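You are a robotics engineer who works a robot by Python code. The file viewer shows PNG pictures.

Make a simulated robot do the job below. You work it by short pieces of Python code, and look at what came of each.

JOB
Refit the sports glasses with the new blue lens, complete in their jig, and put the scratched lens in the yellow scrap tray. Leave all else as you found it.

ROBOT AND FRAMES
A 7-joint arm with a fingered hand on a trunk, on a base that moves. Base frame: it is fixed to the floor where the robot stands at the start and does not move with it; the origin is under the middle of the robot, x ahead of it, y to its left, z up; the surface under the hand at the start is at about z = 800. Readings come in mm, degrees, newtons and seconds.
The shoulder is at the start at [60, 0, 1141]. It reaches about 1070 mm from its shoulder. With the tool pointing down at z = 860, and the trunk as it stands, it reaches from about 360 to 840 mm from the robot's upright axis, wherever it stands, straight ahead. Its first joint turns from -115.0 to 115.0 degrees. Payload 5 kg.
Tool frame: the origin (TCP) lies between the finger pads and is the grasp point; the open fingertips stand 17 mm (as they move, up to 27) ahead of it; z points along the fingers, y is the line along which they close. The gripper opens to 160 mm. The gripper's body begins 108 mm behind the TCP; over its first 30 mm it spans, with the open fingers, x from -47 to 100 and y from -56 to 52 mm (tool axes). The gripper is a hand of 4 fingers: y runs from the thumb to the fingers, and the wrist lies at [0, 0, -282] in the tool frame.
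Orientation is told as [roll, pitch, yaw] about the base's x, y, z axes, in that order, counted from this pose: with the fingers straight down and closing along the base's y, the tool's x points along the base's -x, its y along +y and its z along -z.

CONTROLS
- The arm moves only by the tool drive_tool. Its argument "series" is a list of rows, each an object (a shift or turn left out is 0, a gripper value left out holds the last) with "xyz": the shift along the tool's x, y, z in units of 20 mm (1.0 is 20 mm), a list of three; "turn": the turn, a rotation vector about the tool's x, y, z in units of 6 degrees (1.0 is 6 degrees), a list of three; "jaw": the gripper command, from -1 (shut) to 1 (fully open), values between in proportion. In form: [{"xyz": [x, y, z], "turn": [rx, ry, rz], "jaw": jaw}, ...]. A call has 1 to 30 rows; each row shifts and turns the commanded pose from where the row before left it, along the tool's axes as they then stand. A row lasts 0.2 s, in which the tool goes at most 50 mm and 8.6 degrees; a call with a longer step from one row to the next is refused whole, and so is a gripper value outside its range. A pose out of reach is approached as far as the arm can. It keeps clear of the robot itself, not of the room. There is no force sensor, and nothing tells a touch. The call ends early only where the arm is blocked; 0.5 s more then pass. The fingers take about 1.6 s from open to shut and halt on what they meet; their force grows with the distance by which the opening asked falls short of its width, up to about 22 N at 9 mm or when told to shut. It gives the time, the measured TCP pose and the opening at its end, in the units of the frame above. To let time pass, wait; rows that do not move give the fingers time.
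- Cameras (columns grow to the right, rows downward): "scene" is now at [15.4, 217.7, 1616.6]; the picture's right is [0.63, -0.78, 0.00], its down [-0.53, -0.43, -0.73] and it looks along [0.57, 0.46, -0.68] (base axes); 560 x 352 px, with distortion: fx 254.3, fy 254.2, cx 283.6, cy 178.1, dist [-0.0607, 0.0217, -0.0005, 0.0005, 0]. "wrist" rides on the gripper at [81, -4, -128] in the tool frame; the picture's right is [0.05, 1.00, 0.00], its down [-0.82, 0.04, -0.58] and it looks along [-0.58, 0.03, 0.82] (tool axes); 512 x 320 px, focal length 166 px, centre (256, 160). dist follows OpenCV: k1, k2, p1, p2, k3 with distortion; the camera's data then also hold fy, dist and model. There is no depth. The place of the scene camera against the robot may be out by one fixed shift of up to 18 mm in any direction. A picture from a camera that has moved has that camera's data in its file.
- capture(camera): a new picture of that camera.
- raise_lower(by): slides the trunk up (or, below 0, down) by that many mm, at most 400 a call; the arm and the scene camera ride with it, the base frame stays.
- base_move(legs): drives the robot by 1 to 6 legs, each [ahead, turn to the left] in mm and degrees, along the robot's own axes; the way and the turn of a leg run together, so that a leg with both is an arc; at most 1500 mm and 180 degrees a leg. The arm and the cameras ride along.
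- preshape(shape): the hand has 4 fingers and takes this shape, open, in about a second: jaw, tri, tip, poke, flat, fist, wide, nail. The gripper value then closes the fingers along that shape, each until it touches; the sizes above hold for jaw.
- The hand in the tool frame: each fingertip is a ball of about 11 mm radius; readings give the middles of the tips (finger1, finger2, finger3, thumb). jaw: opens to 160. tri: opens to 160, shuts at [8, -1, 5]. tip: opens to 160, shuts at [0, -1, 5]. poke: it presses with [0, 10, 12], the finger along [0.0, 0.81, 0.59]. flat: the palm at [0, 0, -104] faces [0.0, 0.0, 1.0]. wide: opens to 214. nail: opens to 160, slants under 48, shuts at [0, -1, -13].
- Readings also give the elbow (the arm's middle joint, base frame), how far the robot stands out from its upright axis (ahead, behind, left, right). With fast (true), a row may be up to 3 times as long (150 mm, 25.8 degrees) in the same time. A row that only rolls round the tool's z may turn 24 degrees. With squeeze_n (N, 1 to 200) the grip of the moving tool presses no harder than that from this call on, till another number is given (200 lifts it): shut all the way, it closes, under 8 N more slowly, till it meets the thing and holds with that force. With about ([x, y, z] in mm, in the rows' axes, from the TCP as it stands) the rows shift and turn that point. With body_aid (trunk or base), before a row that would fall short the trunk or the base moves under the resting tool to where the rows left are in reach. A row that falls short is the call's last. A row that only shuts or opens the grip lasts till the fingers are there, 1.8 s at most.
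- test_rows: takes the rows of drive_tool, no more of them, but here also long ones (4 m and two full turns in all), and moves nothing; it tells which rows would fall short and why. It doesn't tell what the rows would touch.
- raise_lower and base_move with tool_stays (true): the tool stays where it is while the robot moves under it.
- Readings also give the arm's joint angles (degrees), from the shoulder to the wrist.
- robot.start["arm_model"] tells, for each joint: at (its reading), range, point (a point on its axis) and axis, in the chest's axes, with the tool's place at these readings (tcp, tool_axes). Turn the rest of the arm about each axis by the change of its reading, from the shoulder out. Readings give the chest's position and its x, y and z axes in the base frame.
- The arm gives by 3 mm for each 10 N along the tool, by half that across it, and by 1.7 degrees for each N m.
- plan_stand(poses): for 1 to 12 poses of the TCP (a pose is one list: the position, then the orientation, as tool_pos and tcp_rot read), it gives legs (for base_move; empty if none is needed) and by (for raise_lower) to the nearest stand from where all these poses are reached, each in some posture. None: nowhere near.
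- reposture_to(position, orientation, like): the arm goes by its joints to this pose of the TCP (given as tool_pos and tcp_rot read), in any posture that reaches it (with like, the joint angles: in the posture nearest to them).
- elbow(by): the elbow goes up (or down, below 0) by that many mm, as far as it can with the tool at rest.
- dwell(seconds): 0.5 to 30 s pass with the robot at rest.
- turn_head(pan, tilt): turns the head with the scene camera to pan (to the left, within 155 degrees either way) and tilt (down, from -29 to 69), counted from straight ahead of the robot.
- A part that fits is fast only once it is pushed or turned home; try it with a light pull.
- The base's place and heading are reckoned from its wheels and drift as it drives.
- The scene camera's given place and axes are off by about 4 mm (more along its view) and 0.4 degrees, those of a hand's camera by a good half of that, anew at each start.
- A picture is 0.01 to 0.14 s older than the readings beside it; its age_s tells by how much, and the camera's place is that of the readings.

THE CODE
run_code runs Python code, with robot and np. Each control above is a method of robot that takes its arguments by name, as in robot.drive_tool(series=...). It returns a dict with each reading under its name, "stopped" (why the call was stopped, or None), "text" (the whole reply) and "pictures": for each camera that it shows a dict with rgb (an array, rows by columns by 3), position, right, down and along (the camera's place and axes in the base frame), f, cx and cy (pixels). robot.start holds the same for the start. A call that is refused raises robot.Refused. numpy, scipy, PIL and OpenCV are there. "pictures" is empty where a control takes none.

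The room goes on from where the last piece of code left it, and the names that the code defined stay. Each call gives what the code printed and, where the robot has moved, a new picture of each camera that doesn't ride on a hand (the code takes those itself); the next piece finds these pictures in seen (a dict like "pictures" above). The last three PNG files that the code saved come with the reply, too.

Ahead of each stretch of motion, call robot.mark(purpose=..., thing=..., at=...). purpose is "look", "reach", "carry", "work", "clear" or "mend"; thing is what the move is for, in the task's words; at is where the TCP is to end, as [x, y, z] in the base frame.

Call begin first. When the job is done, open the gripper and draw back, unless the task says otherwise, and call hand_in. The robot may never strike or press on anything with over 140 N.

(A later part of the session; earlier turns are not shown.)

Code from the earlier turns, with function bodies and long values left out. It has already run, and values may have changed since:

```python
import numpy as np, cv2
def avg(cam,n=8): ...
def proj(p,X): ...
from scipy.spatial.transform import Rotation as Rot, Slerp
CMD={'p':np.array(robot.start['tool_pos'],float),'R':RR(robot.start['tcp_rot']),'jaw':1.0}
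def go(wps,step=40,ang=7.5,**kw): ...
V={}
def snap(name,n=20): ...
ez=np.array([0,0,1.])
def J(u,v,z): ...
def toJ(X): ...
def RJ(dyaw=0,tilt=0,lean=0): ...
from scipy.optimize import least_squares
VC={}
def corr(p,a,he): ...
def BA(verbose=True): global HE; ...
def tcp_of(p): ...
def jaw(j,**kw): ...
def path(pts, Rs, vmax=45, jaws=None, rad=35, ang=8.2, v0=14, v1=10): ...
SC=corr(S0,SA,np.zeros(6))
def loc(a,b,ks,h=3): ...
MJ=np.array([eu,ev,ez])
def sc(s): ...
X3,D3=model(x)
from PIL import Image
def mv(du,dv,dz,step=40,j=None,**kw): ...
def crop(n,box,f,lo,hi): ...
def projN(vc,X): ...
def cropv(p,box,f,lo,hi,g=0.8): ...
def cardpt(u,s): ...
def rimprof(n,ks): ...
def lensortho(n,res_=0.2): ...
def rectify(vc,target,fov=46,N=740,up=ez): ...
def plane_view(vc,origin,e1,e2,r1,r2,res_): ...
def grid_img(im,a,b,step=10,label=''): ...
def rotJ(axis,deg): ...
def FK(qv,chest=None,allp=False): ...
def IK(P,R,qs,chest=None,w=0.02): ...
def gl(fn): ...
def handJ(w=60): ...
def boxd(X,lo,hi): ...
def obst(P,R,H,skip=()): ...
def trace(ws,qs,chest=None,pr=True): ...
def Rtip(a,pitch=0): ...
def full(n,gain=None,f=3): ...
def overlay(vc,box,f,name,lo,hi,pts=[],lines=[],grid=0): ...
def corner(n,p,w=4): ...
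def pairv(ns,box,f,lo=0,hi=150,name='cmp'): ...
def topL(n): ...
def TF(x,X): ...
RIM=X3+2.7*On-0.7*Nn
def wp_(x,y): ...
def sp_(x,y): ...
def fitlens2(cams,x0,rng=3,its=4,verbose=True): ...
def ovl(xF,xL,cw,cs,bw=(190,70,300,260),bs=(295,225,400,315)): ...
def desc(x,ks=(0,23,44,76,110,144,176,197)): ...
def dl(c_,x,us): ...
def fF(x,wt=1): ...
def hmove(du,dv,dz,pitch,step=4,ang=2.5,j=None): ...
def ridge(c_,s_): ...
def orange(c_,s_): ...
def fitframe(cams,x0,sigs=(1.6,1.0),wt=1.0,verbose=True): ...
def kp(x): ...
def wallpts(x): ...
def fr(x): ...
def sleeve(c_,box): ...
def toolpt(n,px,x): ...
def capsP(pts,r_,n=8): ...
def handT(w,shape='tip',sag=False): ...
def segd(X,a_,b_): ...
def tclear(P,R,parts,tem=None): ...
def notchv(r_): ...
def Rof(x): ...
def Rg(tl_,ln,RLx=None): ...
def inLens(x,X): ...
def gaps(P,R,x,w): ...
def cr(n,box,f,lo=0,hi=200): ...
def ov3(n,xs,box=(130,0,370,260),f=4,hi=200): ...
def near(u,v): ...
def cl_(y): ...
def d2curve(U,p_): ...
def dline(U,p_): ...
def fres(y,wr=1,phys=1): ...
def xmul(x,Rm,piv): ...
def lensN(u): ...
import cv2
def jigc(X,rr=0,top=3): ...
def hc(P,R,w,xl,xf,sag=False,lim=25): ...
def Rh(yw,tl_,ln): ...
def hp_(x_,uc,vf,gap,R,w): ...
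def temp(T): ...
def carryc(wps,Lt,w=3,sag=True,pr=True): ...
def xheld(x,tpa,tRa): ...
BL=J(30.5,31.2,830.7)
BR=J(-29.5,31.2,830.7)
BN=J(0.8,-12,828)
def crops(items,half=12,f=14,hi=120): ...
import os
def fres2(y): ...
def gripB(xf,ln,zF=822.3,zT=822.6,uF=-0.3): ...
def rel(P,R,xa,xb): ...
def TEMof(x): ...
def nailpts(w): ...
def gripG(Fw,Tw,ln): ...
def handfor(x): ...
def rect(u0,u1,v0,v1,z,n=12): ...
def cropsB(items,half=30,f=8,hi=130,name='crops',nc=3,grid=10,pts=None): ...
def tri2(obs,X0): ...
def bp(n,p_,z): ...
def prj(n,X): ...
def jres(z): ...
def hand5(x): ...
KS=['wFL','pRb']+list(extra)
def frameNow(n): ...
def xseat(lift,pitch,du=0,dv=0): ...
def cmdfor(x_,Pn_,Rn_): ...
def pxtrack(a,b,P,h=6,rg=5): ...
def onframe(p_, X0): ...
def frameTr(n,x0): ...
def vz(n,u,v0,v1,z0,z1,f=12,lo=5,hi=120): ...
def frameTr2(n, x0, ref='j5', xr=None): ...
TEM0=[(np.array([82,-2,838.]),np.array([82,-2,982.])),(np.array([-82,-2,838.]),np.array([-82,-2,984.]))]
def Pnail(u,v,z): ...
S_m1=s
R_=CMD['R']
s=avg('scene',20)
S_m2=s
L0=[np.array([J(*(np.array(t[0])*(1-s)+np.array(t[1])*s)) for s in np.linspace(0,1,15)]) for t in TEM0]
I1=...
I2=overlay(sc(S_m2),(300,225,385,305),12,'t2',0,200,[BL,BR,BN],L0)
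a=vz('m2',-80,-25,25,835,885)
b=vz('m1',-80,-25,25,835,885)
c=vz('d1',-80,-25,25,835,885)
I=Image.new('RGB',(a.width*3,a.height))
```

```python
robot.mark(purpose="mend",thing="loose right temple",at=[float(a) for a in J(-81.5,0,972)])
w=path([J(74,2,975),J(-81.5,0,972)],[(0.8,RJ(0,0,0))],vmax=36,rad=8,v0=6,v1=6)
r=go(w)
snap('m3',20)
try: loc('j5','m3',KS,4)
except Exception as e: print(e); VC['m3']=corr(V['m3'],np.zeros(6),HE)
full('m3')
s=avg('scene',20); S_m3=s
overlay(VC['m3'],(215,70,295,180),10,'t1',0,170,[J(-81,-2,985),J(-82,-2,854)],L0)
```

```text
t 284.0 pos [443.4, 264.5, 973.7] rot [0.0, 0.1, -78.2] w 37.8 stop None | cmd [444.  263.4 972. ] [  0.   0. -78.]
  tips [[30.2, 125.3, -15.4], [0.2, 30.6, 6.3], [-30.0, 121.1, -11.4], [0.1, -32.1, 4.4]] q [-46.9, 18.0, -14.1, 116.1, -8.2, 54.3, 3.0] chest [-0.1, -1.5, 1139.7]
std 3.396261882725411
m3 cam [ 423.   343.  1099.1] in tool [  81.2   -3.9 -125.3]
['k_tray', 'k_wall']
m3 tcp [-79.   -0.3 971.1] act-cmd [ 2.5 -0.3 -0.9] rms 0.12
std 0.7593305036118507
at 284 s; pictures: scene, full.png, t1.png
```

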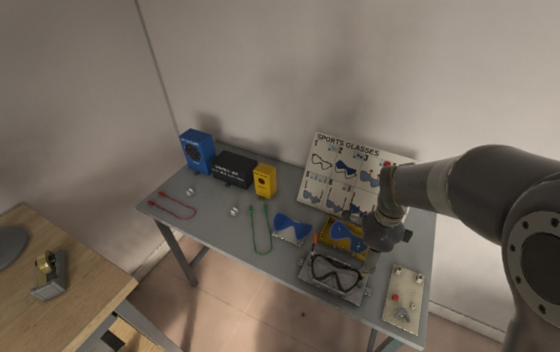

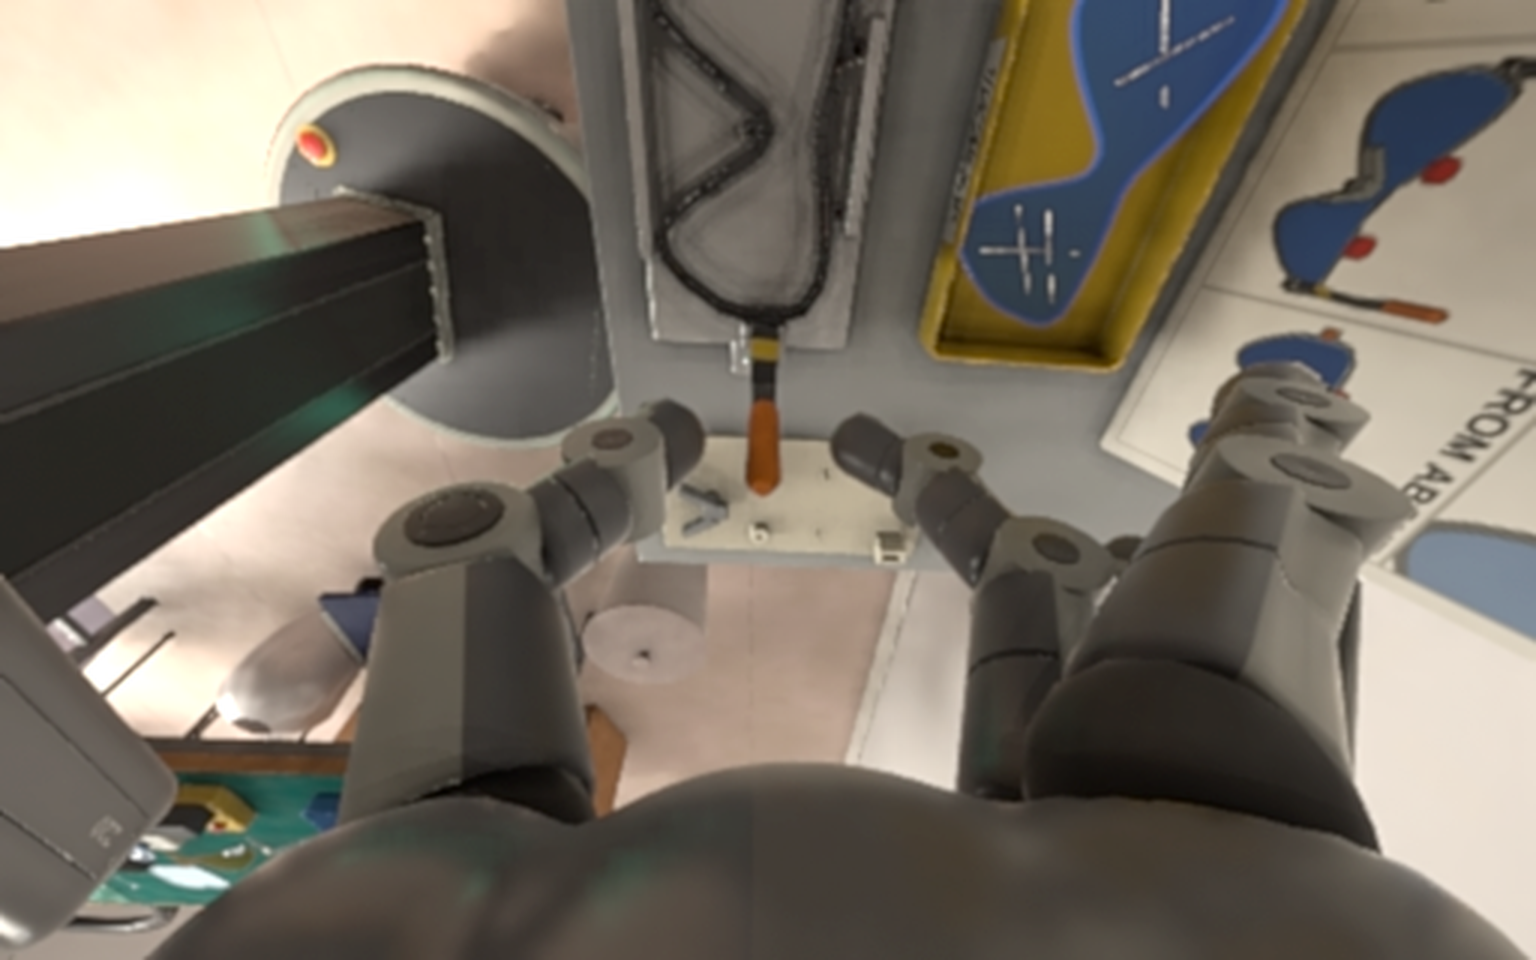

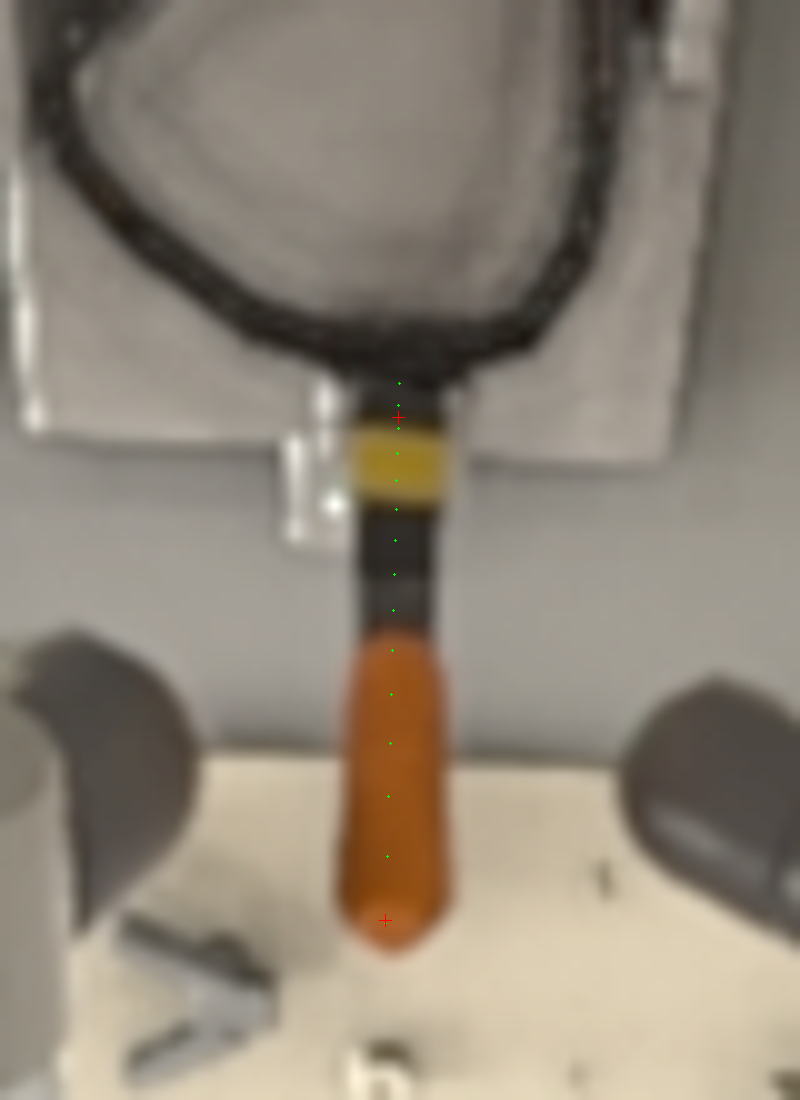

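```python
for nm,a,b in (('sleeve low end',(254.3,225.3),(254.2,132.8)),('band top',(253,202.5),(254.3,119.8)),('band low',(252.5,194),(254.5,112.4))):
    for VCm in (0,):
        A=[];B=[]
        for n,px in (('m2',a),('m3',b)):
            c=np.array(VC[n]['position']); d=bp(n,px,800)-c; d=np.ravel(d)/np.linalg.norm(d); M=np.eye(3)-np.outer(d,d); A.append(M); B.append(M@c)
        X=np.linalg.lstsq(np.vstack(A),np.concatenate(B),rcond=None)[0]; print(nm,toJ(X).round(1),'tool',((X-tcp_of(VC['m3'])[0])@tcp_of(VC['m3'])[1]).round(1))
P_,R_=tcp_of(VC['m3'])
for z in (978,981,984): 
    X=np.ravel(bp('m3',(254,158.8),z)); print(z,toJ(X).round(1),((X-P_)@R_).round(1))
print('balls',prj('m3',P_+R_@np.array([0.1,-32.1,4.4])),prj('m3',P_+R_@np.array([0.2,30.6,6.3])))
overlay(sc(S_m3),(300,225,385,305),12,'t2',0,200,[BL,BR,BN],L0)
```

```text
sleeve low end [-72.9   0.8 946.7] tool [ 6.   1.1 24.4]
band top [-79.3  -0.6 895.1] tool [-0.6 -0.2 76. ]
band low [-75.8  -1.1 877. ] tool [ 2.9 -0.7 94.1]
978 [-83.   -1.2 978. ] [-3.9 -0.9 -6.9]
981 [-80.9  -1.3 981. ] [-1.9 -1.  -9.9]
984 [-78.8  -1.3 984. ] [  0.2  -1.  -12.9]
balls [220.83685246 146.88239036] [287.40424895 148.7038674 ]
at 284 s; pictures: t2.png
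```

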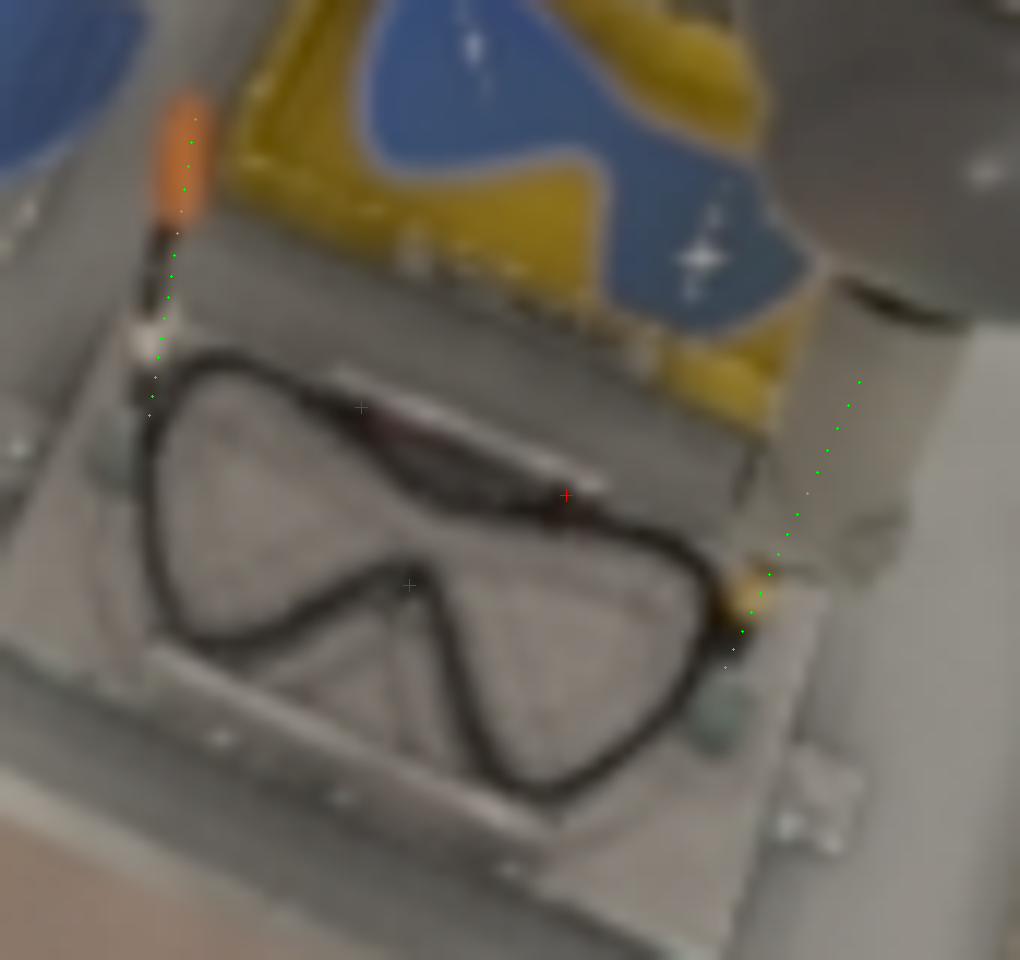

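```python
robot.mark(purpose="work",thing="loose right temple, pressed home",at=[float(a) for a in J(-82,0,964)])
R_=CMD['R']
r=go([(J(-82,0,972),R_,28/80-1),(J(-82.3,0,972),R_,20/80-1),(J(-82.3,0,972),R_,15/80-1),(J(-82.3,0,972),R_,11/80-1)])
r=jaw(-1,squeeze_n=200)
snap('m4',12); 
try: loc('m3','m4',['k_tray','k_wall','pRb','wFR','k_pilR','k_scrap','k_rackNL'],4)
except Exception as e: print(e); VC['m4']=corr(V['m4'],np.zeros(6),HE)
r=mv(0,0,-6,step=1.5)
print('lag',r['tool_pos'][2]-CMD['p'][2])
snap('m5',12); 
try: loc('m3','m5',['k_tray','k_wall','pRb','wFR','k_pilR','k_scrap','k_rackNL'],4)
except Exception as e: print(e); VC['m5']=corr(V['m5'],np.zeros(6),HE)
cropsB([('m3',J(-82,-2,900)),('m4',J(-82,-2,900)),('m5',J(-82,-2,900))],half=44,f=7,hi=170,nc=3,grid=0,pts=lambda n:[J(-78,-2,872),J(-78,-2,890)])
```

```text
t 286.5 pos [446.3, 264.8, 972.9] rot [-0.1, 0.0, -78.2] w 11.5 stop None | cmd [444.2 262.6 972. ] [  0.   0. -78.]
  tips [[29.3, 115.3, -6.7], [-0.4, 12.2, 4.6], [-30.6, 114.3, -8.3], [-0.5, -18.0, 4.1]] q [-46.8, 18.2, -14.2, 116.0, -8.3, 54.4, 2.9] chest [0.1, -1.3, 1139.7]
t 287.4 pos [446.3, 264.8, 972.8] rot [-0.1, 0.0, -78.2] w 9.1 stop None | cmd [444.2 262.6 972. ] [  0.   0. -78.]
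  tips [[30.1, 101.6, 2.6], [-0.4, 11.6, 4.9], [-30.2, 99.7, 2.1], [0.2, -15.8, 3.2]] q [-46.8, 18.2, -14.2, 116.0, -8.3, 54.4, 2.8] chest [0.1, -1.3, 1139.7]
std 4.072619046063302
m4 cam [ 423.6  343.1 1099.6] in tool [  81.3   -6.4 -126.8]
['k_tray', 'k_wall', 'pRb', 'wFR', 'k_pilR', 'k_scrap']
m4 tcp [-79.8   0.4 972.5] act-cmd [2.5 0.4 0.5] rms 0.27
t 288.5 pos [445.4, 262.6, 966.6] rot [0.0, 0.1, -78.2] w 8.7 stop None | cmd [444.2 262.6 966. ] [  0.   0. -78.]
  tips [[29.6, 95.3, 3.6], [-0.4, 11.6, 4.9], [-30.1, 95.3, 4.7], [0.2, -15.8, 3.2]] q [-46.7, 18.6, -14.0, 116.2, -7.9, 53.5, 3.0] chest [0.0, -1.4, 1139.7]
lag 0.6000000000000227
std 3.4668825751598784
m5 cam [ 424.6  342.3 1096.6] in tool [  82.5   -4.1 -129.9]
['k_tray', 'pRb', 'wFR', 'k_pilR', 'k_scrap']
m5 tcp [-80.    1.1 967.9] act-cmd [2.3 1.1 1.9] rms 0.28
at 289 s; pictures: scene, crops.png
```

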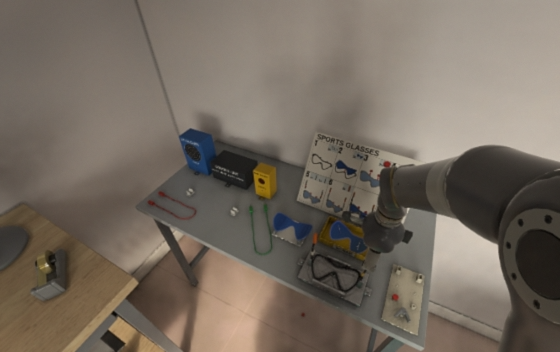

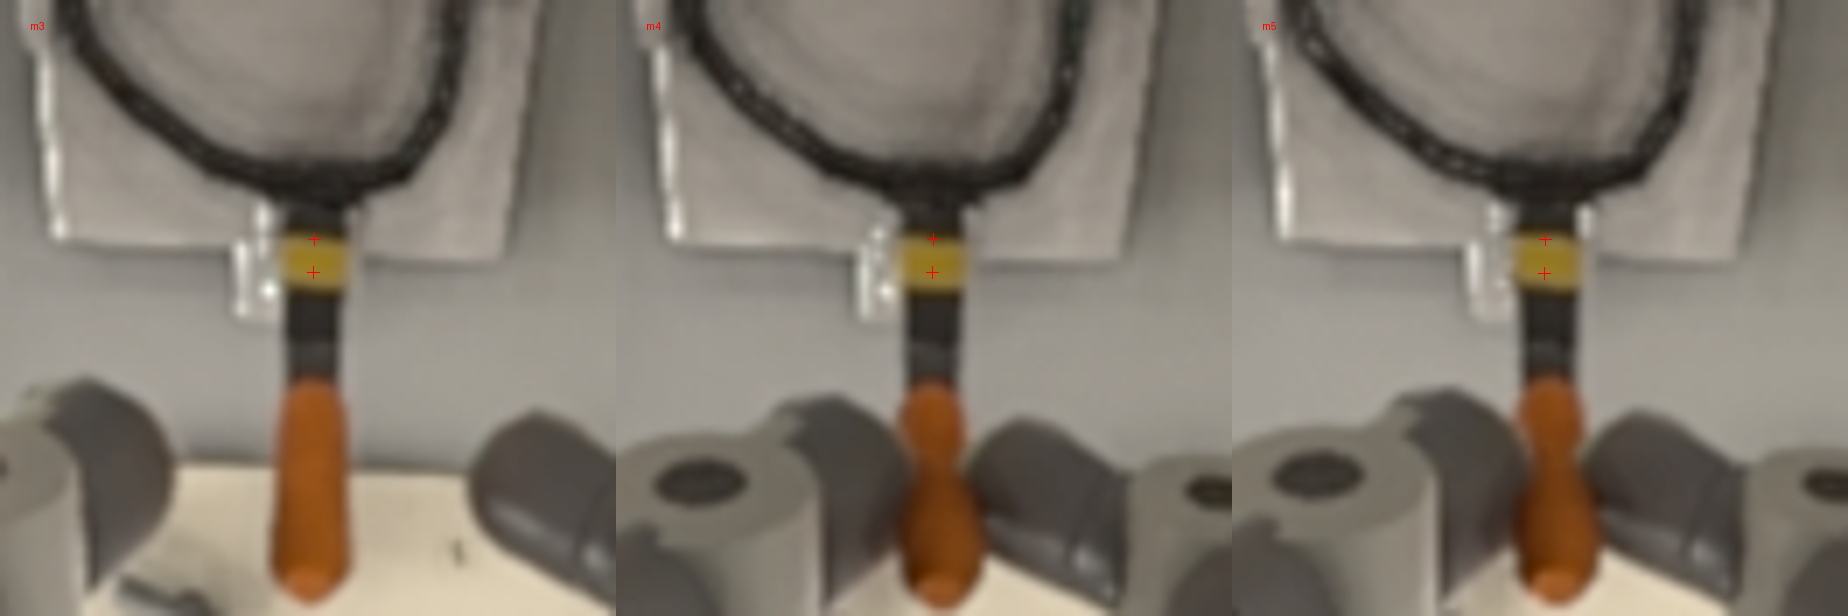

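```python
def tm(a,b,px,hx,hy,rg=5,ch=None):
    ga=V[a]['rgb'].astype(np.float32); gb=V[b]['rgb'].astype(np.float32)
    st=.125
    sx=np.arange(-hx,hx+.01,st); sy=np.arange(-hy,hy+.01,st); sx2=np.arange(-hx-rg,hx+rg+.01,st); sy2=np.arange(-hy-rg,hy+rg+.01,st)
    ta=cv2.remap(ga,*np.meshgrid((px[0]+sx).astype('float32'),(px[1]+sy).astype('float32')),cv2.INTER_CUBIC); tb=cv2.remap(gb,*np.meshgrid((px[0]+sx2).astype('float32'),(px[1]+sy2).astype('float32')),cv2.INTER_CUBIC)
    m=cv2.matchTemplate(tb,ta,cv2.TM_CCOEFF_NORMED); _,c,_,(x,y)=cv2.minMaxLoc(m); return np.array([x*st-rg,y*st-rg]),round(c,3)
def chk(a,b):
    for nm,px,hx,hy in (('tip',(254,163),6,3),('sleeve low',(254,133),4,3),('band',(254,116),6,6),('rim',(254,103),14,4),('rimL',(232,95),6,6),('plate corner',(219,113),4,4),('plate cornerR',(281,115),4,4)):
        print(nm,*tm(a,b,px,hx,hy))
chk('m3','m4'); print(); chk('m4','m5')
for n in('m3','m4','m5'): print(n,V[n]['tp'],V[n]['position'],toJ(VC[n]['position']).round(1))
print('band px per mm',prj('m4',J(-78,-2,881))-prj('m4',J(-78,-2,880)),'tip',prj('m4',J(-81,-2,985))-prj('m4',J(-81,-2,984)),'rim',prj('m4',J(-76,-2,841))-prj('m4',J(-76,-2,840)),'plate',prj('m4',J(-104,-2,811))-prj('m4',J(-104,-2,810)))
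print('per mm u: band',prj('m4',J(-79,-2,880))-prj('m4',J(-78,-2,880)),'tip',prj('m4',J(-82,-2,985))-prj('m4',J(-81,-2,985)),'rim',prj('m4',J(-77,-2,840))-prj('m4',J(-76,-2,840)))
```

```text
tip [1.125 0.125] 0.989
sleeve low [-0.5 -0.5] 0.982
band [-0.625 -0.75 ] 0.986
rim [-0.75  -0.875] 0.99
rimL [-0.125 -0.25 ] 0.987
plate corner [-1.   -0.75] 0.966
plate cornerR [-0.75 -1.  ] 0.993

tip [-0.125  0.25 ] 0.994
sleeve low [0.125 0.125] 0.986
band [-0.5   0.75] 0.955
rim [0.   0.75] 0.975
rimL [-1.25  0.  ] 0.984
plate corner [-0.875  0.375] 0.971
plate cornerR [0. 1.] 0.996
m3 [443.4 264.5 973.7] [ 423.   343.  1099.1] [   1.6   -3.6 1100. ]
m4 [446.3 264.8 972.8] [ 423.6  343.1 1099.6] [   1.    -2.9 1101.2]
m5 [445.4 262.6 966.6] [ 424.6  342.3 1096.6] [   0.5   -2.4 1096.8]
band px per mm [-0.00804455  0.2567235 ] tip [-0.02115815  0.6679782 ] rim [-0.00599194  0.19270125] plate [-0.00659018  0.19594094]
per mm u: band [-0.03067112  0.71385453] tip [-0.04272078  0.94763334] rim [-0.02767801  0.64961474]
at 289 s; pictures: none, as the robot has not moved
```

```python
def relfit(a,b,boxes,h=5,rg=5,verbose=True,n=60):
    # boxes: (x0,y0,x1,y1,z) static regions of picture a; fit camera b
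    g=cv2.GaussianBlur(V[a]['rgb'].astype(np.float32).mean(2),(0,0),0.8); X=[];U=[]
    g8=lambda n_: np.clip(cv2.GaussianBlur(V[n_]['rgb'].astype(np.float32).mean(2),(0,0),0.6)*(V[a]['rgb'].mean()/V[n_]['rgb'].mean()),0,255).astype('uint8')
    for x0,y0,x1,y1,z in boxes:
        m=np.zeros(g.shape,'uint8'); m[y0:y1,x0:x1]=1
        c=cv2.goodFeaturesToTrack(g,n,0.05,5,mask=m,blockSize=5)
        if c is None: continue
        for p_ in c[:,0]:
            d,cc=tm(a,b,p_,h,h,rg)
            if cc>0.96 and abs(d).max()<rg-.2: X.append(bp(a,p_,z)); U.append(p_+d)
    X=np.array(X);U=np.array(U)
    s=least_squares(lambda y:np.r_[((proj(corr(V[b],y,HE),X)-U)/0.2).ravel(),y[:3]/3,y[3:]/0.5],np.zeros(6),loss='soft_l1')
    VC[b]=corr(V[b],s.x,HE); cov=np.sqrt(np.diag(np.linalg.inv(s.jac.T@s.jac)))
    Pa,Ra=tcp_of(VC[a]); Pb,Rb=tcp_of(VC[b])
    if verbose: print(a,b,len(X),'cam move',(MJ@(VC[b]['position']-VC[a]['position'])).round(2),'tcp',toJ(Pb).round(1),'move',(MJ@(Pb-Pa)).round(2),'rot',np.degrees(MJ@Rot.from_matrix(Rb@Ra.T).as_rotvec()).round(2),'sd',cov.round(2),'rms',np.sqrt(((proj(VC[b],X)-U)**2).mean()).round(2))
BX=[(210,6,295,98,822),(305,6,420,122,808),(228,160,245,186,805),(270,165,300,190,805),(85,20,150,120,250)]
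relfit('m3','m4',BX[:4]); relfit('m4','m5',BX[:4])
for nm,px,hx,hy,X in (('band',(253.4,115.3),6,6,J(-78,-2,881)),('sleeve low',(253.5,132.5),4,3,J(-77,-2,944)),('tip',(255,163),6,3,J(-83,-2,984))):
    print(nm,tm('m4','m5',px,hx,hy)[0],'if fixed',(prj('m5',X)-prj('m4',X)).round(2))
```

```text
m3 m4 43 cam move [-1.84  1.86  0.29] tcp [-80.5   1.3 971.2] move [-1.53  1.58  0.09] rot [0.12 0.14 0.  ] sd [0.56 1.27 0.35 0.26 0.11 0.04] rms 0.96
m4 m5 52 cam move [ 1.46  0.22 -3.73] tcp [-79.7   1.6 967.9] move [ 0.84  0.33 -3.34] rot [-0.04 -0.28  0.02] sd [0.53 0.63 0.36 0.13 0.11 0.04] rms 0.56
band [-0.5    0.625] if fixed [-0.33  1.15]
sleeve low [0.    0.125] if fixed [-0.42  2.07]
tip [0.   0.25] if fixed [-0.51  3.12]
at 289 s; pictures: none, as the robot has not moved
```

```python
r=mv(0,0,-4.5,step=1.5)
snap('m6',12)
relfit('m5','m6',BX[:4])
for nm,px,hx,hy,X in (('band',(253.4,115.3),6,6,J(-78,-2,881)),('sleeve low',(253.5,132.5),4,3,J(-77,-2,944)),('tip',(255,163),6,3,J(-83,-2,984))):
    print(nm,tm('m5','m6',px,hx,hy)[0],'if fixed',(prj('m6',X)-prj('m5',X)).round(2))
s=avg('scene',20); S_m6=s
a=overlay(sc(S_m3),(295,225,375,305),9,'t1',0,200,[],[]); b=overlay(sc(S_m6),(295,225,375,305),9,'t1',0,200,[],[]); os.remove('/tmp/t1.png')
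I=Image.new('RGB',(a.width*2,a.height)); I.paste(a,(0,0)); I.paste(b,(a.width,0)); I.save('/tmp/sc2.png')
cropsB([('m5',J(-82,-2,900)),('m6',J(-82,-2,900))],half=44,f=8,hi=170,nc=3,grid=0,pts=lambda n:[J(-78,-2,872),J(-78,-2,890)])
```

```text
t 289.5 pos [444.9, 262.8, 967.1] rot [0.1, 0.1, -78.2] w 8.7 stop None | cmd [444.2 262.6 961.5] [  0.   0. -78.]
  tips [[29.6, 95.3, 3.6], [-0.4, 11.6, 4.9], [-30.1, 95.3, 4.7], [0.2, -15.8, 3.2]] q [-46.6, 18.7, -14.0, 116.2, -7.8, 53.3, 2.9] chest [-0.4, -1.6, 1139.7]
std 2.3631607545247677
m6 cam [ 424.8  341.1 1094.5] in tool [  81.    -3.4 -127.3]
m5 m6 61 cam move [-1.41  0.07 -1.27] tcp [-80.9   1.9 966.4] move [-1.18  0.32 -1.42] rot [-0.09  0.11  0.03] sd [0.43 0.37 0.31 0.07 0.09 0.03] rms 0.82
band [-0.5  -0.25] if fixed [-0.34 -0.38]
sleeve low [-0.25  0.  ] if fixed [-0.35 -0.37]
tip [0.125 0.5  ] if fixed [-0.37 -0.14]
std 0.7589013660148003
at 290 s; pictures: scene, sc2.png, crops.png
```

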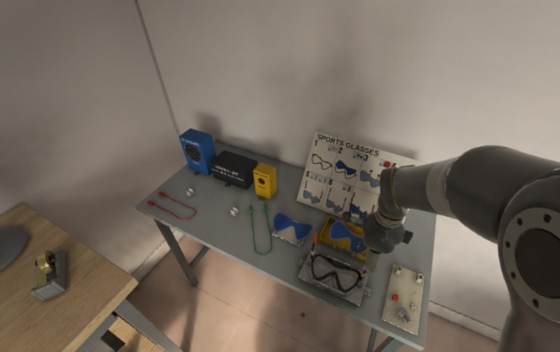

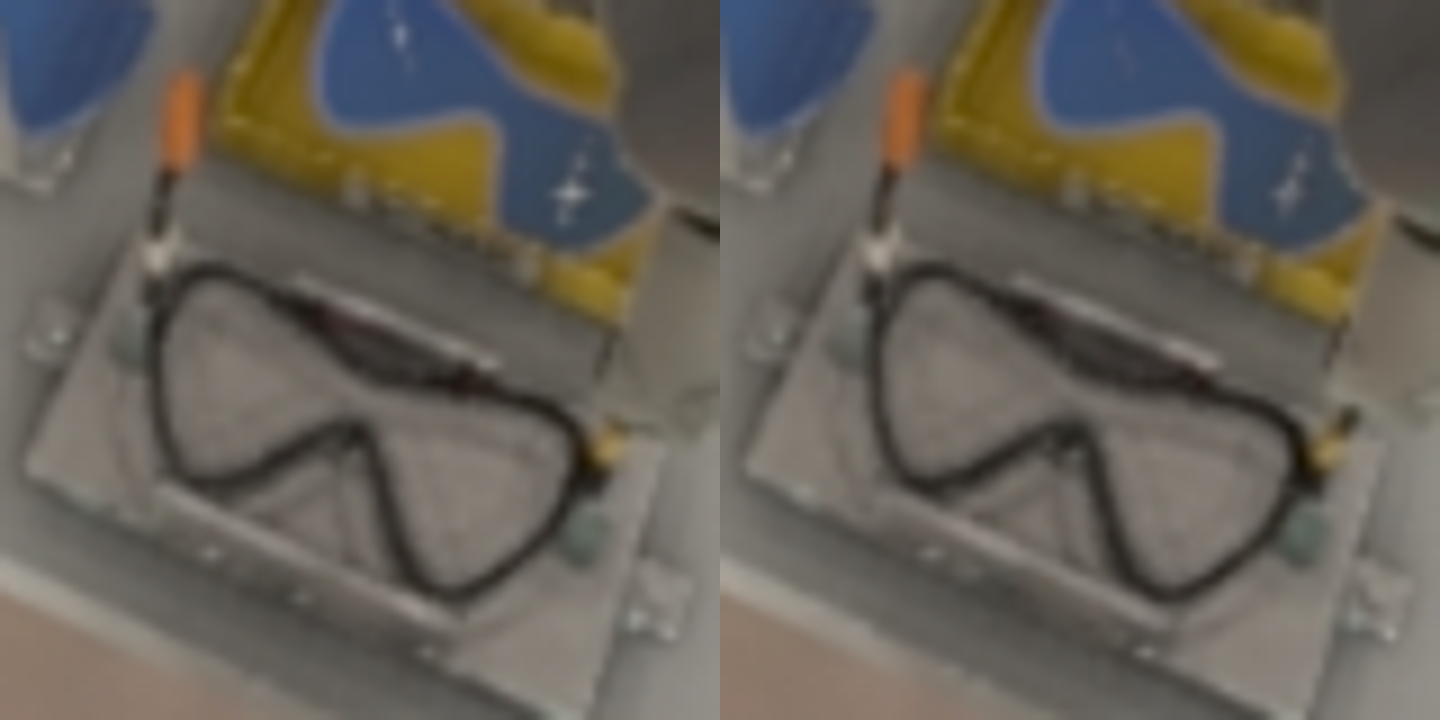

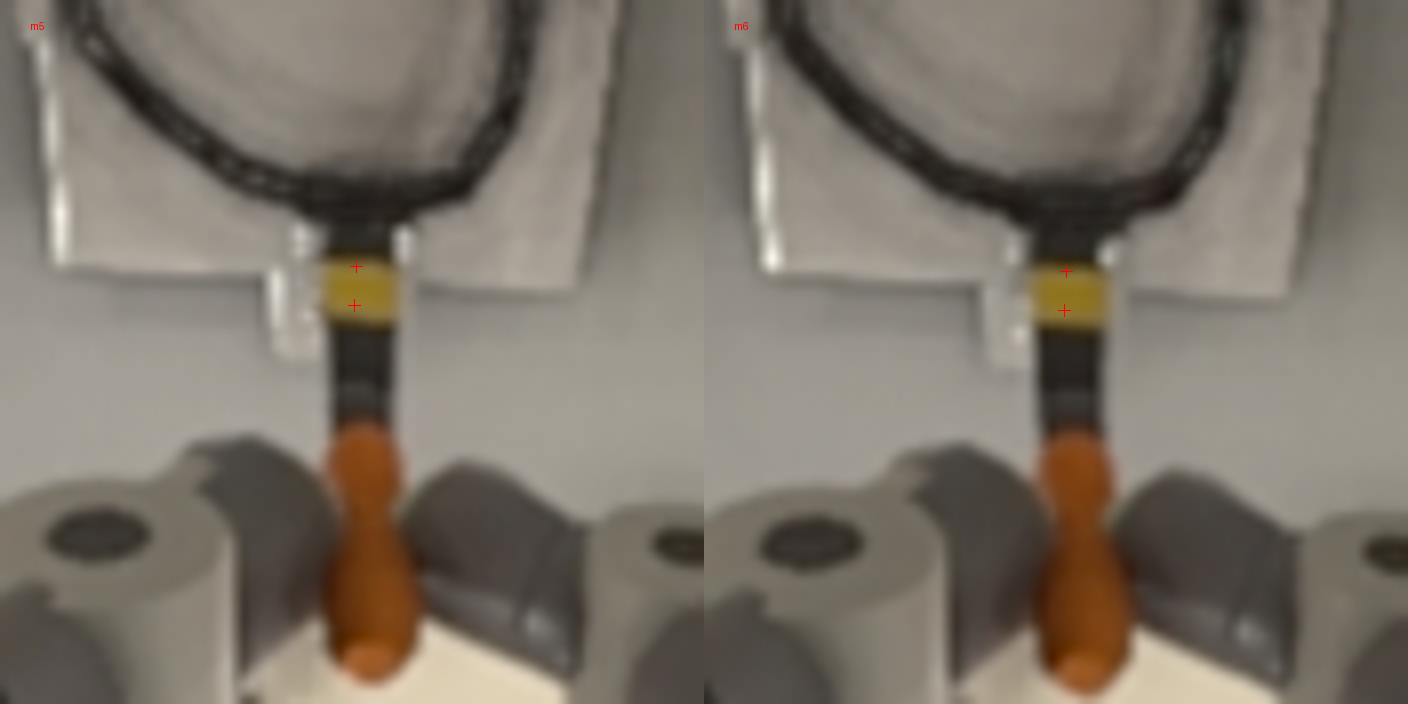

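```python
V['sm1']=S_m1;V['sm2']=S_m2;V['sm3']=S_m3;V['sm6']=S_m6
pl=proj(SC,J(82,-2,965))[0]; print(pl,'px per mm v',proj(SC,J(82,-1,965))[0]-pl,'u',proj(SC,J(83,-2,965))[0]-pl,'z',proj(SC,J(82,-2,966))[0]-pl)
print('left sleeve m3->m6',tm('sm3','sm6',pl,4,8,3),'static',tm('sm3','sm6',(300,279),5,5,3),tm('sm3','sm6',(265,180),9,9,3))
r=mv(0,0,-3,step=1.5)
snap('m7',12)
relfit('m6','m7',BX[:4])
for nm,px,hx,hy,X in (('band',(253.4,115.3),6,6,J(-78,-2,881)),('sleeve low',(253.5,132.5),4,3,J(-77,-2,944)),('tip',(255,163),6,3,J(-83,-2,984))):
    print(nm,tm('m6','m7',px,hx,hy)[0],'if fixed',(prj('m7',X)-prj('m6',X)).round(2))
```

```text
[315.28509992 237.68992877] px per mm v [ 0.12501869 -0.25206116] u [-0.30955639 -0.12751548] z [ 0.028954   -0.18871957]
left sleeve m3->m6 (array([ 0.125, -0.25 ]), 0.987) static (array([0., 0.]), 0.991) (array([0., 0.]), 0.999)
t 290.2 pos [446.1, 263.4, 966.5] rot [0.2, 0.1, -78.2] w 9.3 stop None | cmd [444.2 262.6 958.5] [  0.   0. -78.]
  tips [[29.6, 95.3, 3.6], [-0.4, 11.6, 4.9], [-30.1, 95.3, 4.7], [0.2, -15.8, 3.2]] q [-46.6, 18.8, -14.0, 116.2, -7.7, 53.1, 3.1] chest [-1.1, -0.6, 1141.2]
std 3.1611969836506773
m7 cam [ 424.3  340.7 1094.7] in tool [  80.3   -5.1 -128.1]
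m6 m7 58 cam move [ 2.19 -0.07 -0.23] tcp [-79.    1.9 966.4] move [ 1.88 -0.   -0.03] rot [-0.13 -0.13 -0.17] sd [0.57 0.46 0.34 0.09 0.11 0.04] rms 1.17
band [0. 1.] if fixed [-0.18  1.25]
sleeve low [0.    0.625] if fixed [-0.09  1.65]
tip [0.    0.375] if fixed [0.02 1.87]
at 290 s; pictures: scene
```

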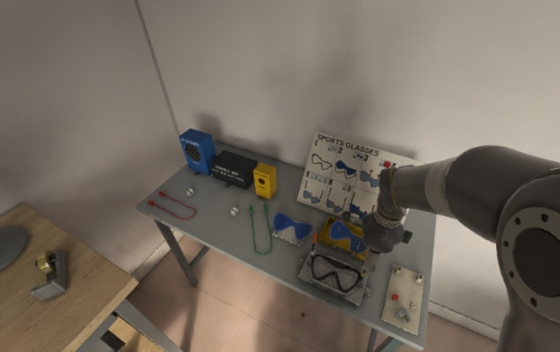

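```python
robot.mark(purpose="work",thing="right temple, light pull to check",at=[float(a) for a in J(-82.3,-1.2,970)])
R_=CMD['R']
r=go([(J(-82.3,-1.2,966),R_,None,3),(J(-82.3,-1.2,970),R_,None,1.5)])
snap('m8',16)
BX2=[(305,6,420,122,808),(228,160,245,186,805),(270,165,300,190,805),(205,100,228,120,808),(270,105,290,122,808),(278,8,298,85,825),(200,8,216,90,825)]
relfit('m7','m8',BX2)
for nm,px,hx,hy,X in (('band',(253.4,116),6,6,J(-78,-2,881)),('sleeve low',(253.5,132.5),4,3,J(-77,-2,944)),('tip',(255,163),6,3,J(-83,-2,984)),('rim',(254,103),14,4,J(-76,-2,840)),('apex',(251,43),7,7,J(0,-3,826))):
    print(nm,tm('m7','m8',px,hx,hy)[0],'if fixed',(prj('m8',X)-prj('m7',X)).round(2))
s=avg('scene',20); V['sm8']=s
for nm,X in (('left sleeve',J(82,-2,965)),('rim R',J(-76,-2,840)),('band R',J(-82,-2,881)),('rim far R',J(-60,22,835)),('lobe R',J(-46,-54,829)),('rim L',J(76,-2,840))):
    p_=proj(SC,X)[0]; print(nm,tm('sm6','sm8',p_,4,4,3),'per mm z',(proj(SC,X+ez)[0]-p_).round(2))
a=overlay(sc(S_m6),(295,225,375,305),9,'t1',0,200,[],[]); b=overlay(sc(s),(295,225,375,305),9,'t1',0,200,[],[]); os.remove('/tmp/t1.png')
I=Image.new('RGB',(a.width*2,a.height)); I.paste(a,(0,0)); I.paste(b,(a.width,0)); I.save('/tmp/sc2.png')
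cropsB([('m7',J(-82,-2,900)),('m8',J(-82,-2,900))],half=44,f=8,hi=170,nc=3,grid=0,pts=lambda n:[J(-78,-2,872),J(-78,-2,890)])
```

```text
t 291.8 pos [443.4, 263.8, 971.8] rot [0.0, 0.0, -78.0] w 8.8 stop None | cmd [443.  262.3 970. ] [  0.   0. -78.]
  tips [[29.6, 95.3, 3.6], [-0.4, 11.6, 4.9], [-30.1, 95.3, 4.7], [0.2, -15.8, 3.2]] q [-46.7, 18.0, -14.0, 116.4, -8.3, 53.9, 3.0] chest [-0.1, -0.0, 1140.6]
std 2.8032791642426416
m8 cam [ 422.   340.8 1098.8] in tool [  79.8   -4.9 -127. ]
m7 m8 39 cam move [-1.86 -2.83  3.16] tcp [-80.7  -0.7 969.5] move [-1.7  -2.61  3.08] rot [-0.04  0.06  0.09] sd [0.56 0.75 0.45 0.14 0.11 0.05] rms 1.03
band [ 1.25 -0.75] if fixed [ 1.96 -1.93]
sleeve low [ 0.5   -0.375] if fixed [ 2.62 -2.78]
tip [-0.625 -0.375] if fixed [ 3.21 -3.71]
rim [ 1.75 -1.5 ] if fixed [ 1.69 -1.59]
apex [ 1.625 -1.25 ] if fixed [ 2.01 -1.34]
std 0.7590222173539213
left sleeve (array([-0.125,  0.25 ]), 0.98) per mm z [ 0.03 -0.19]
rim R (array([ 0.125, -0.125]), 0.98) per mm z [ 0.07 -0.14]
band R (array([0.25, 0.  ]), 0.982) per mm z [ 0.07 -0.15]
rim far R (array([0.125, 0.125]), 0.995) per mm z [ 0.06 -0.15]
lobe R (array([0.   , 0.125]), 0.987) per mm z [ 0.05 -0.13]
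rim L (array([0., 0.]), 0.983) per mm z [ 0.02 -0.15]
at 292 s; pictures: scene, sc2.png, crops.png
```

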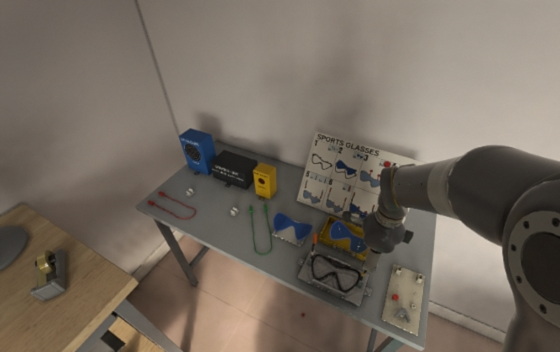

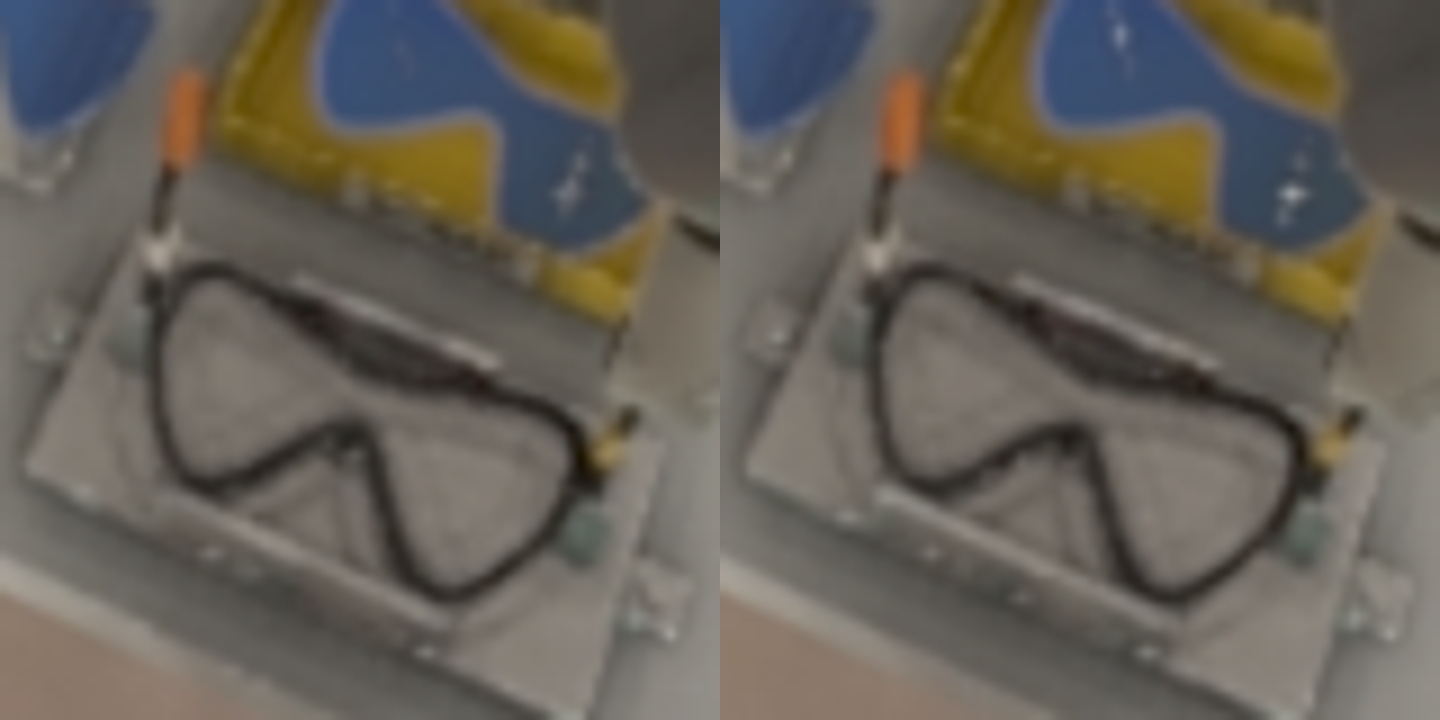

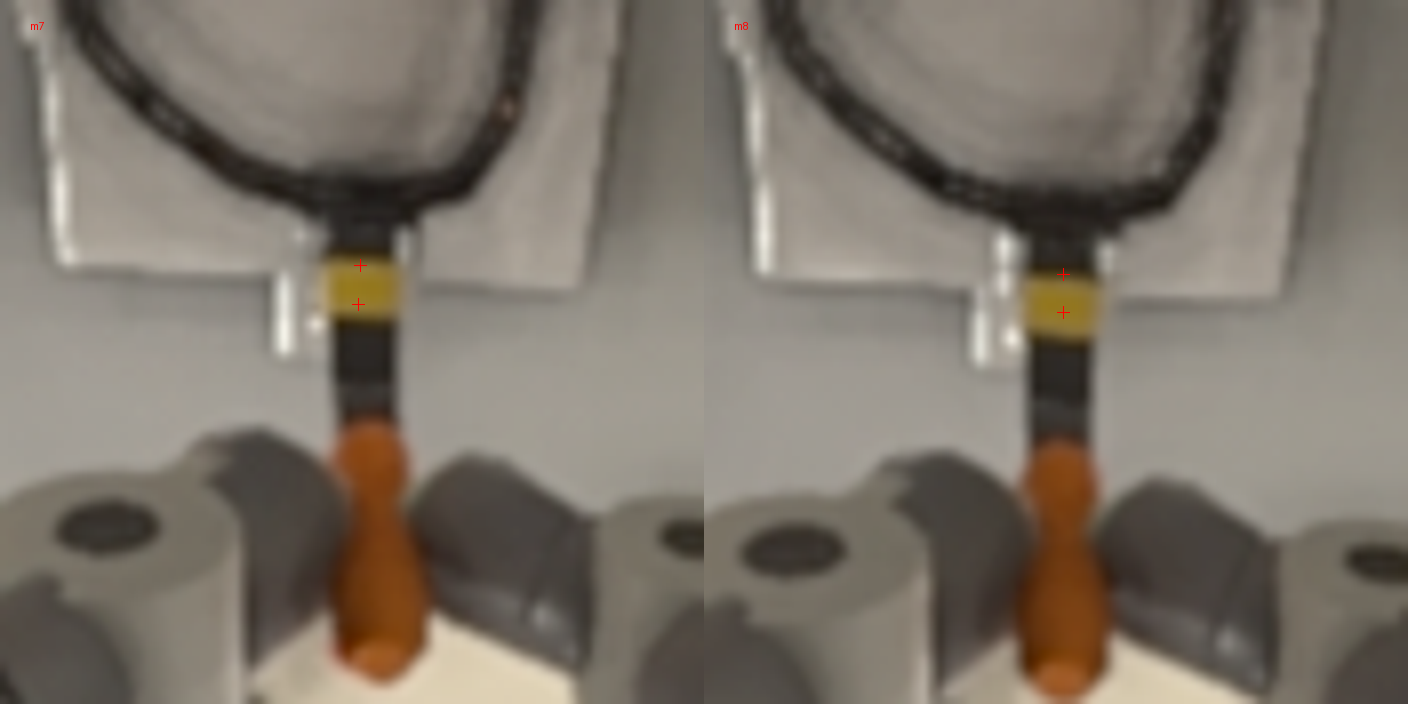

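```python
r=mv(0,0,3.5,step=1.2)
snap('m9',16)
relfit('m8','m9',BX2)
for nm,px,hx,hy,X in (('band',(254.6,115.3),6,6,J(-78,-2,881)),('sleeve low',(254,132.3),4,3,J(-77,-2,944)),('tip',(254.4,163),6,3,J(-83,-2,984)),('rim',(255.7,101.5),14,4,J(-76,-2,840)),('apex',(252.6,42),7,7,J(0,-3,826)),('lobe',(222,77),7,7,J(-46,-54,829))):
    print(nm,tm('m8','m9',px,hx,hy)[0],'if fixed',(prj('m9',X)-prj('m8',X)).round(2),'per mm',(prj('m9',X+ez)-prj('m9',X)).round(2))
s=avg('scene',20); V['sm9']=s
for nm,X in (('left sleeve',J(82,-2,965)),('rim R',J(-76,-2,840)),('band R',J(-82,-2,881)),('rim far R',J(-60,22,835)),('lobe R',J(-46,-54,829)),('rim L',J(76,-2,840))):
    p_=proj(SC,X)[0]; print(nm,tm('sm8','sm9',p_,4,4,3),'per mm z',(proj(SC,X+ez)[0]-p_).round(2))
a=overlay(sc(V['sm8']),(295,225,375,305),9,'t1',0,200,[],[]); b=overlay(sc(s),(295,225,375,305),9,'t1',0,200,[],[]); os.remove('/tmp/t1.png')
I=Image.new('RGB',(a.width*2,a.height)); I.paste(a,(0,0)); I.paste(b,(a.width,0)); I.save('/tmp/sc2.png')
cropsB([('m8',J(-82,-2,900)),('m9',J(-82,-2,900))],half=44,f=8,hi=170,nc=3,grid=0,pts=lambda n:[J(-78,-2,872),J(-78,-2,890)])
```

```text
t 292.7 pos [444.3, 263.3, 974.7] rot [0.0, 0.0, -78.0] w 8.8 stop None | cmd [443.  262.3 973.5] [  0.   0. -78.]
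  tips [[29.6, 95.3, 3.6], [-0.4, 11.6, 4.9], [-30.1, 95.3, 4.7], [0.2, -15.8, 3.2]] q [-46.7, 17.8, -14.0, 116.2, -8.5, 54.4, 3.0] chest [0.0, 0.2, 1140.7]
std 3.246373177119125
m9 cam [ 423.5  342.6 1102.6] in tool [  81.9   -3.9 -127.9]
m8 m9 50 cam move [-6.01  1.37  4.62] tcp [-84.4   0.4 972.7] move [-3.75  1.04  3.23] rot [0.29 1.   0.22] sd [0.58 0.86 0.52 0.15 0.12 0.04] rms 1.16
band [-0.125  0.   ] if fixed [-0.33 -2.45] per mm [-0.01  0.24]
sleeve low [0. 0.] if fixed [-0.68 -4.35] per mm [-0.01  0.4 ]
tip [0. 0.] if fixed [-1.05 -6.03] per mm [-0.02  0.64]
rim [-0.375 -0.625] if fixed [-0.17 -1.61] per mm [-0.01  0.18]
apex [-0.125  0.   ] if fixed [ 0.05 -1.1 ] per mm [ 0.   -0.02]
lobe [ 0.125 -0.625] if fixed [ 0.29 -1.58] per mm [-0.12  0.1 ]
std 0.7594206557365911
left sleeve (array([0., 0.]), 0.997) per mm z [ 0.03 -0.19]
rim R (array([ 0.   , -0.125]), 0.986) per mm z [ 0.07 -0.14]
band R (array([ 0.   , -0.375]), 0.986) per mm z [ 0.07 -0.15]
rim far R (array([0., 0.]), 0.998) per mm z [ 0.06 -0.15]
lobe R (array([-0.125,  0.   ]), 0.995) per mm z [ 0.05 -0.13]
rim L (array([0.125, 0.   ]), 0.961) per mm z [ 0.02 -0.15]
at 293 s; pictures: scene, sc2.png, crops.png
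```

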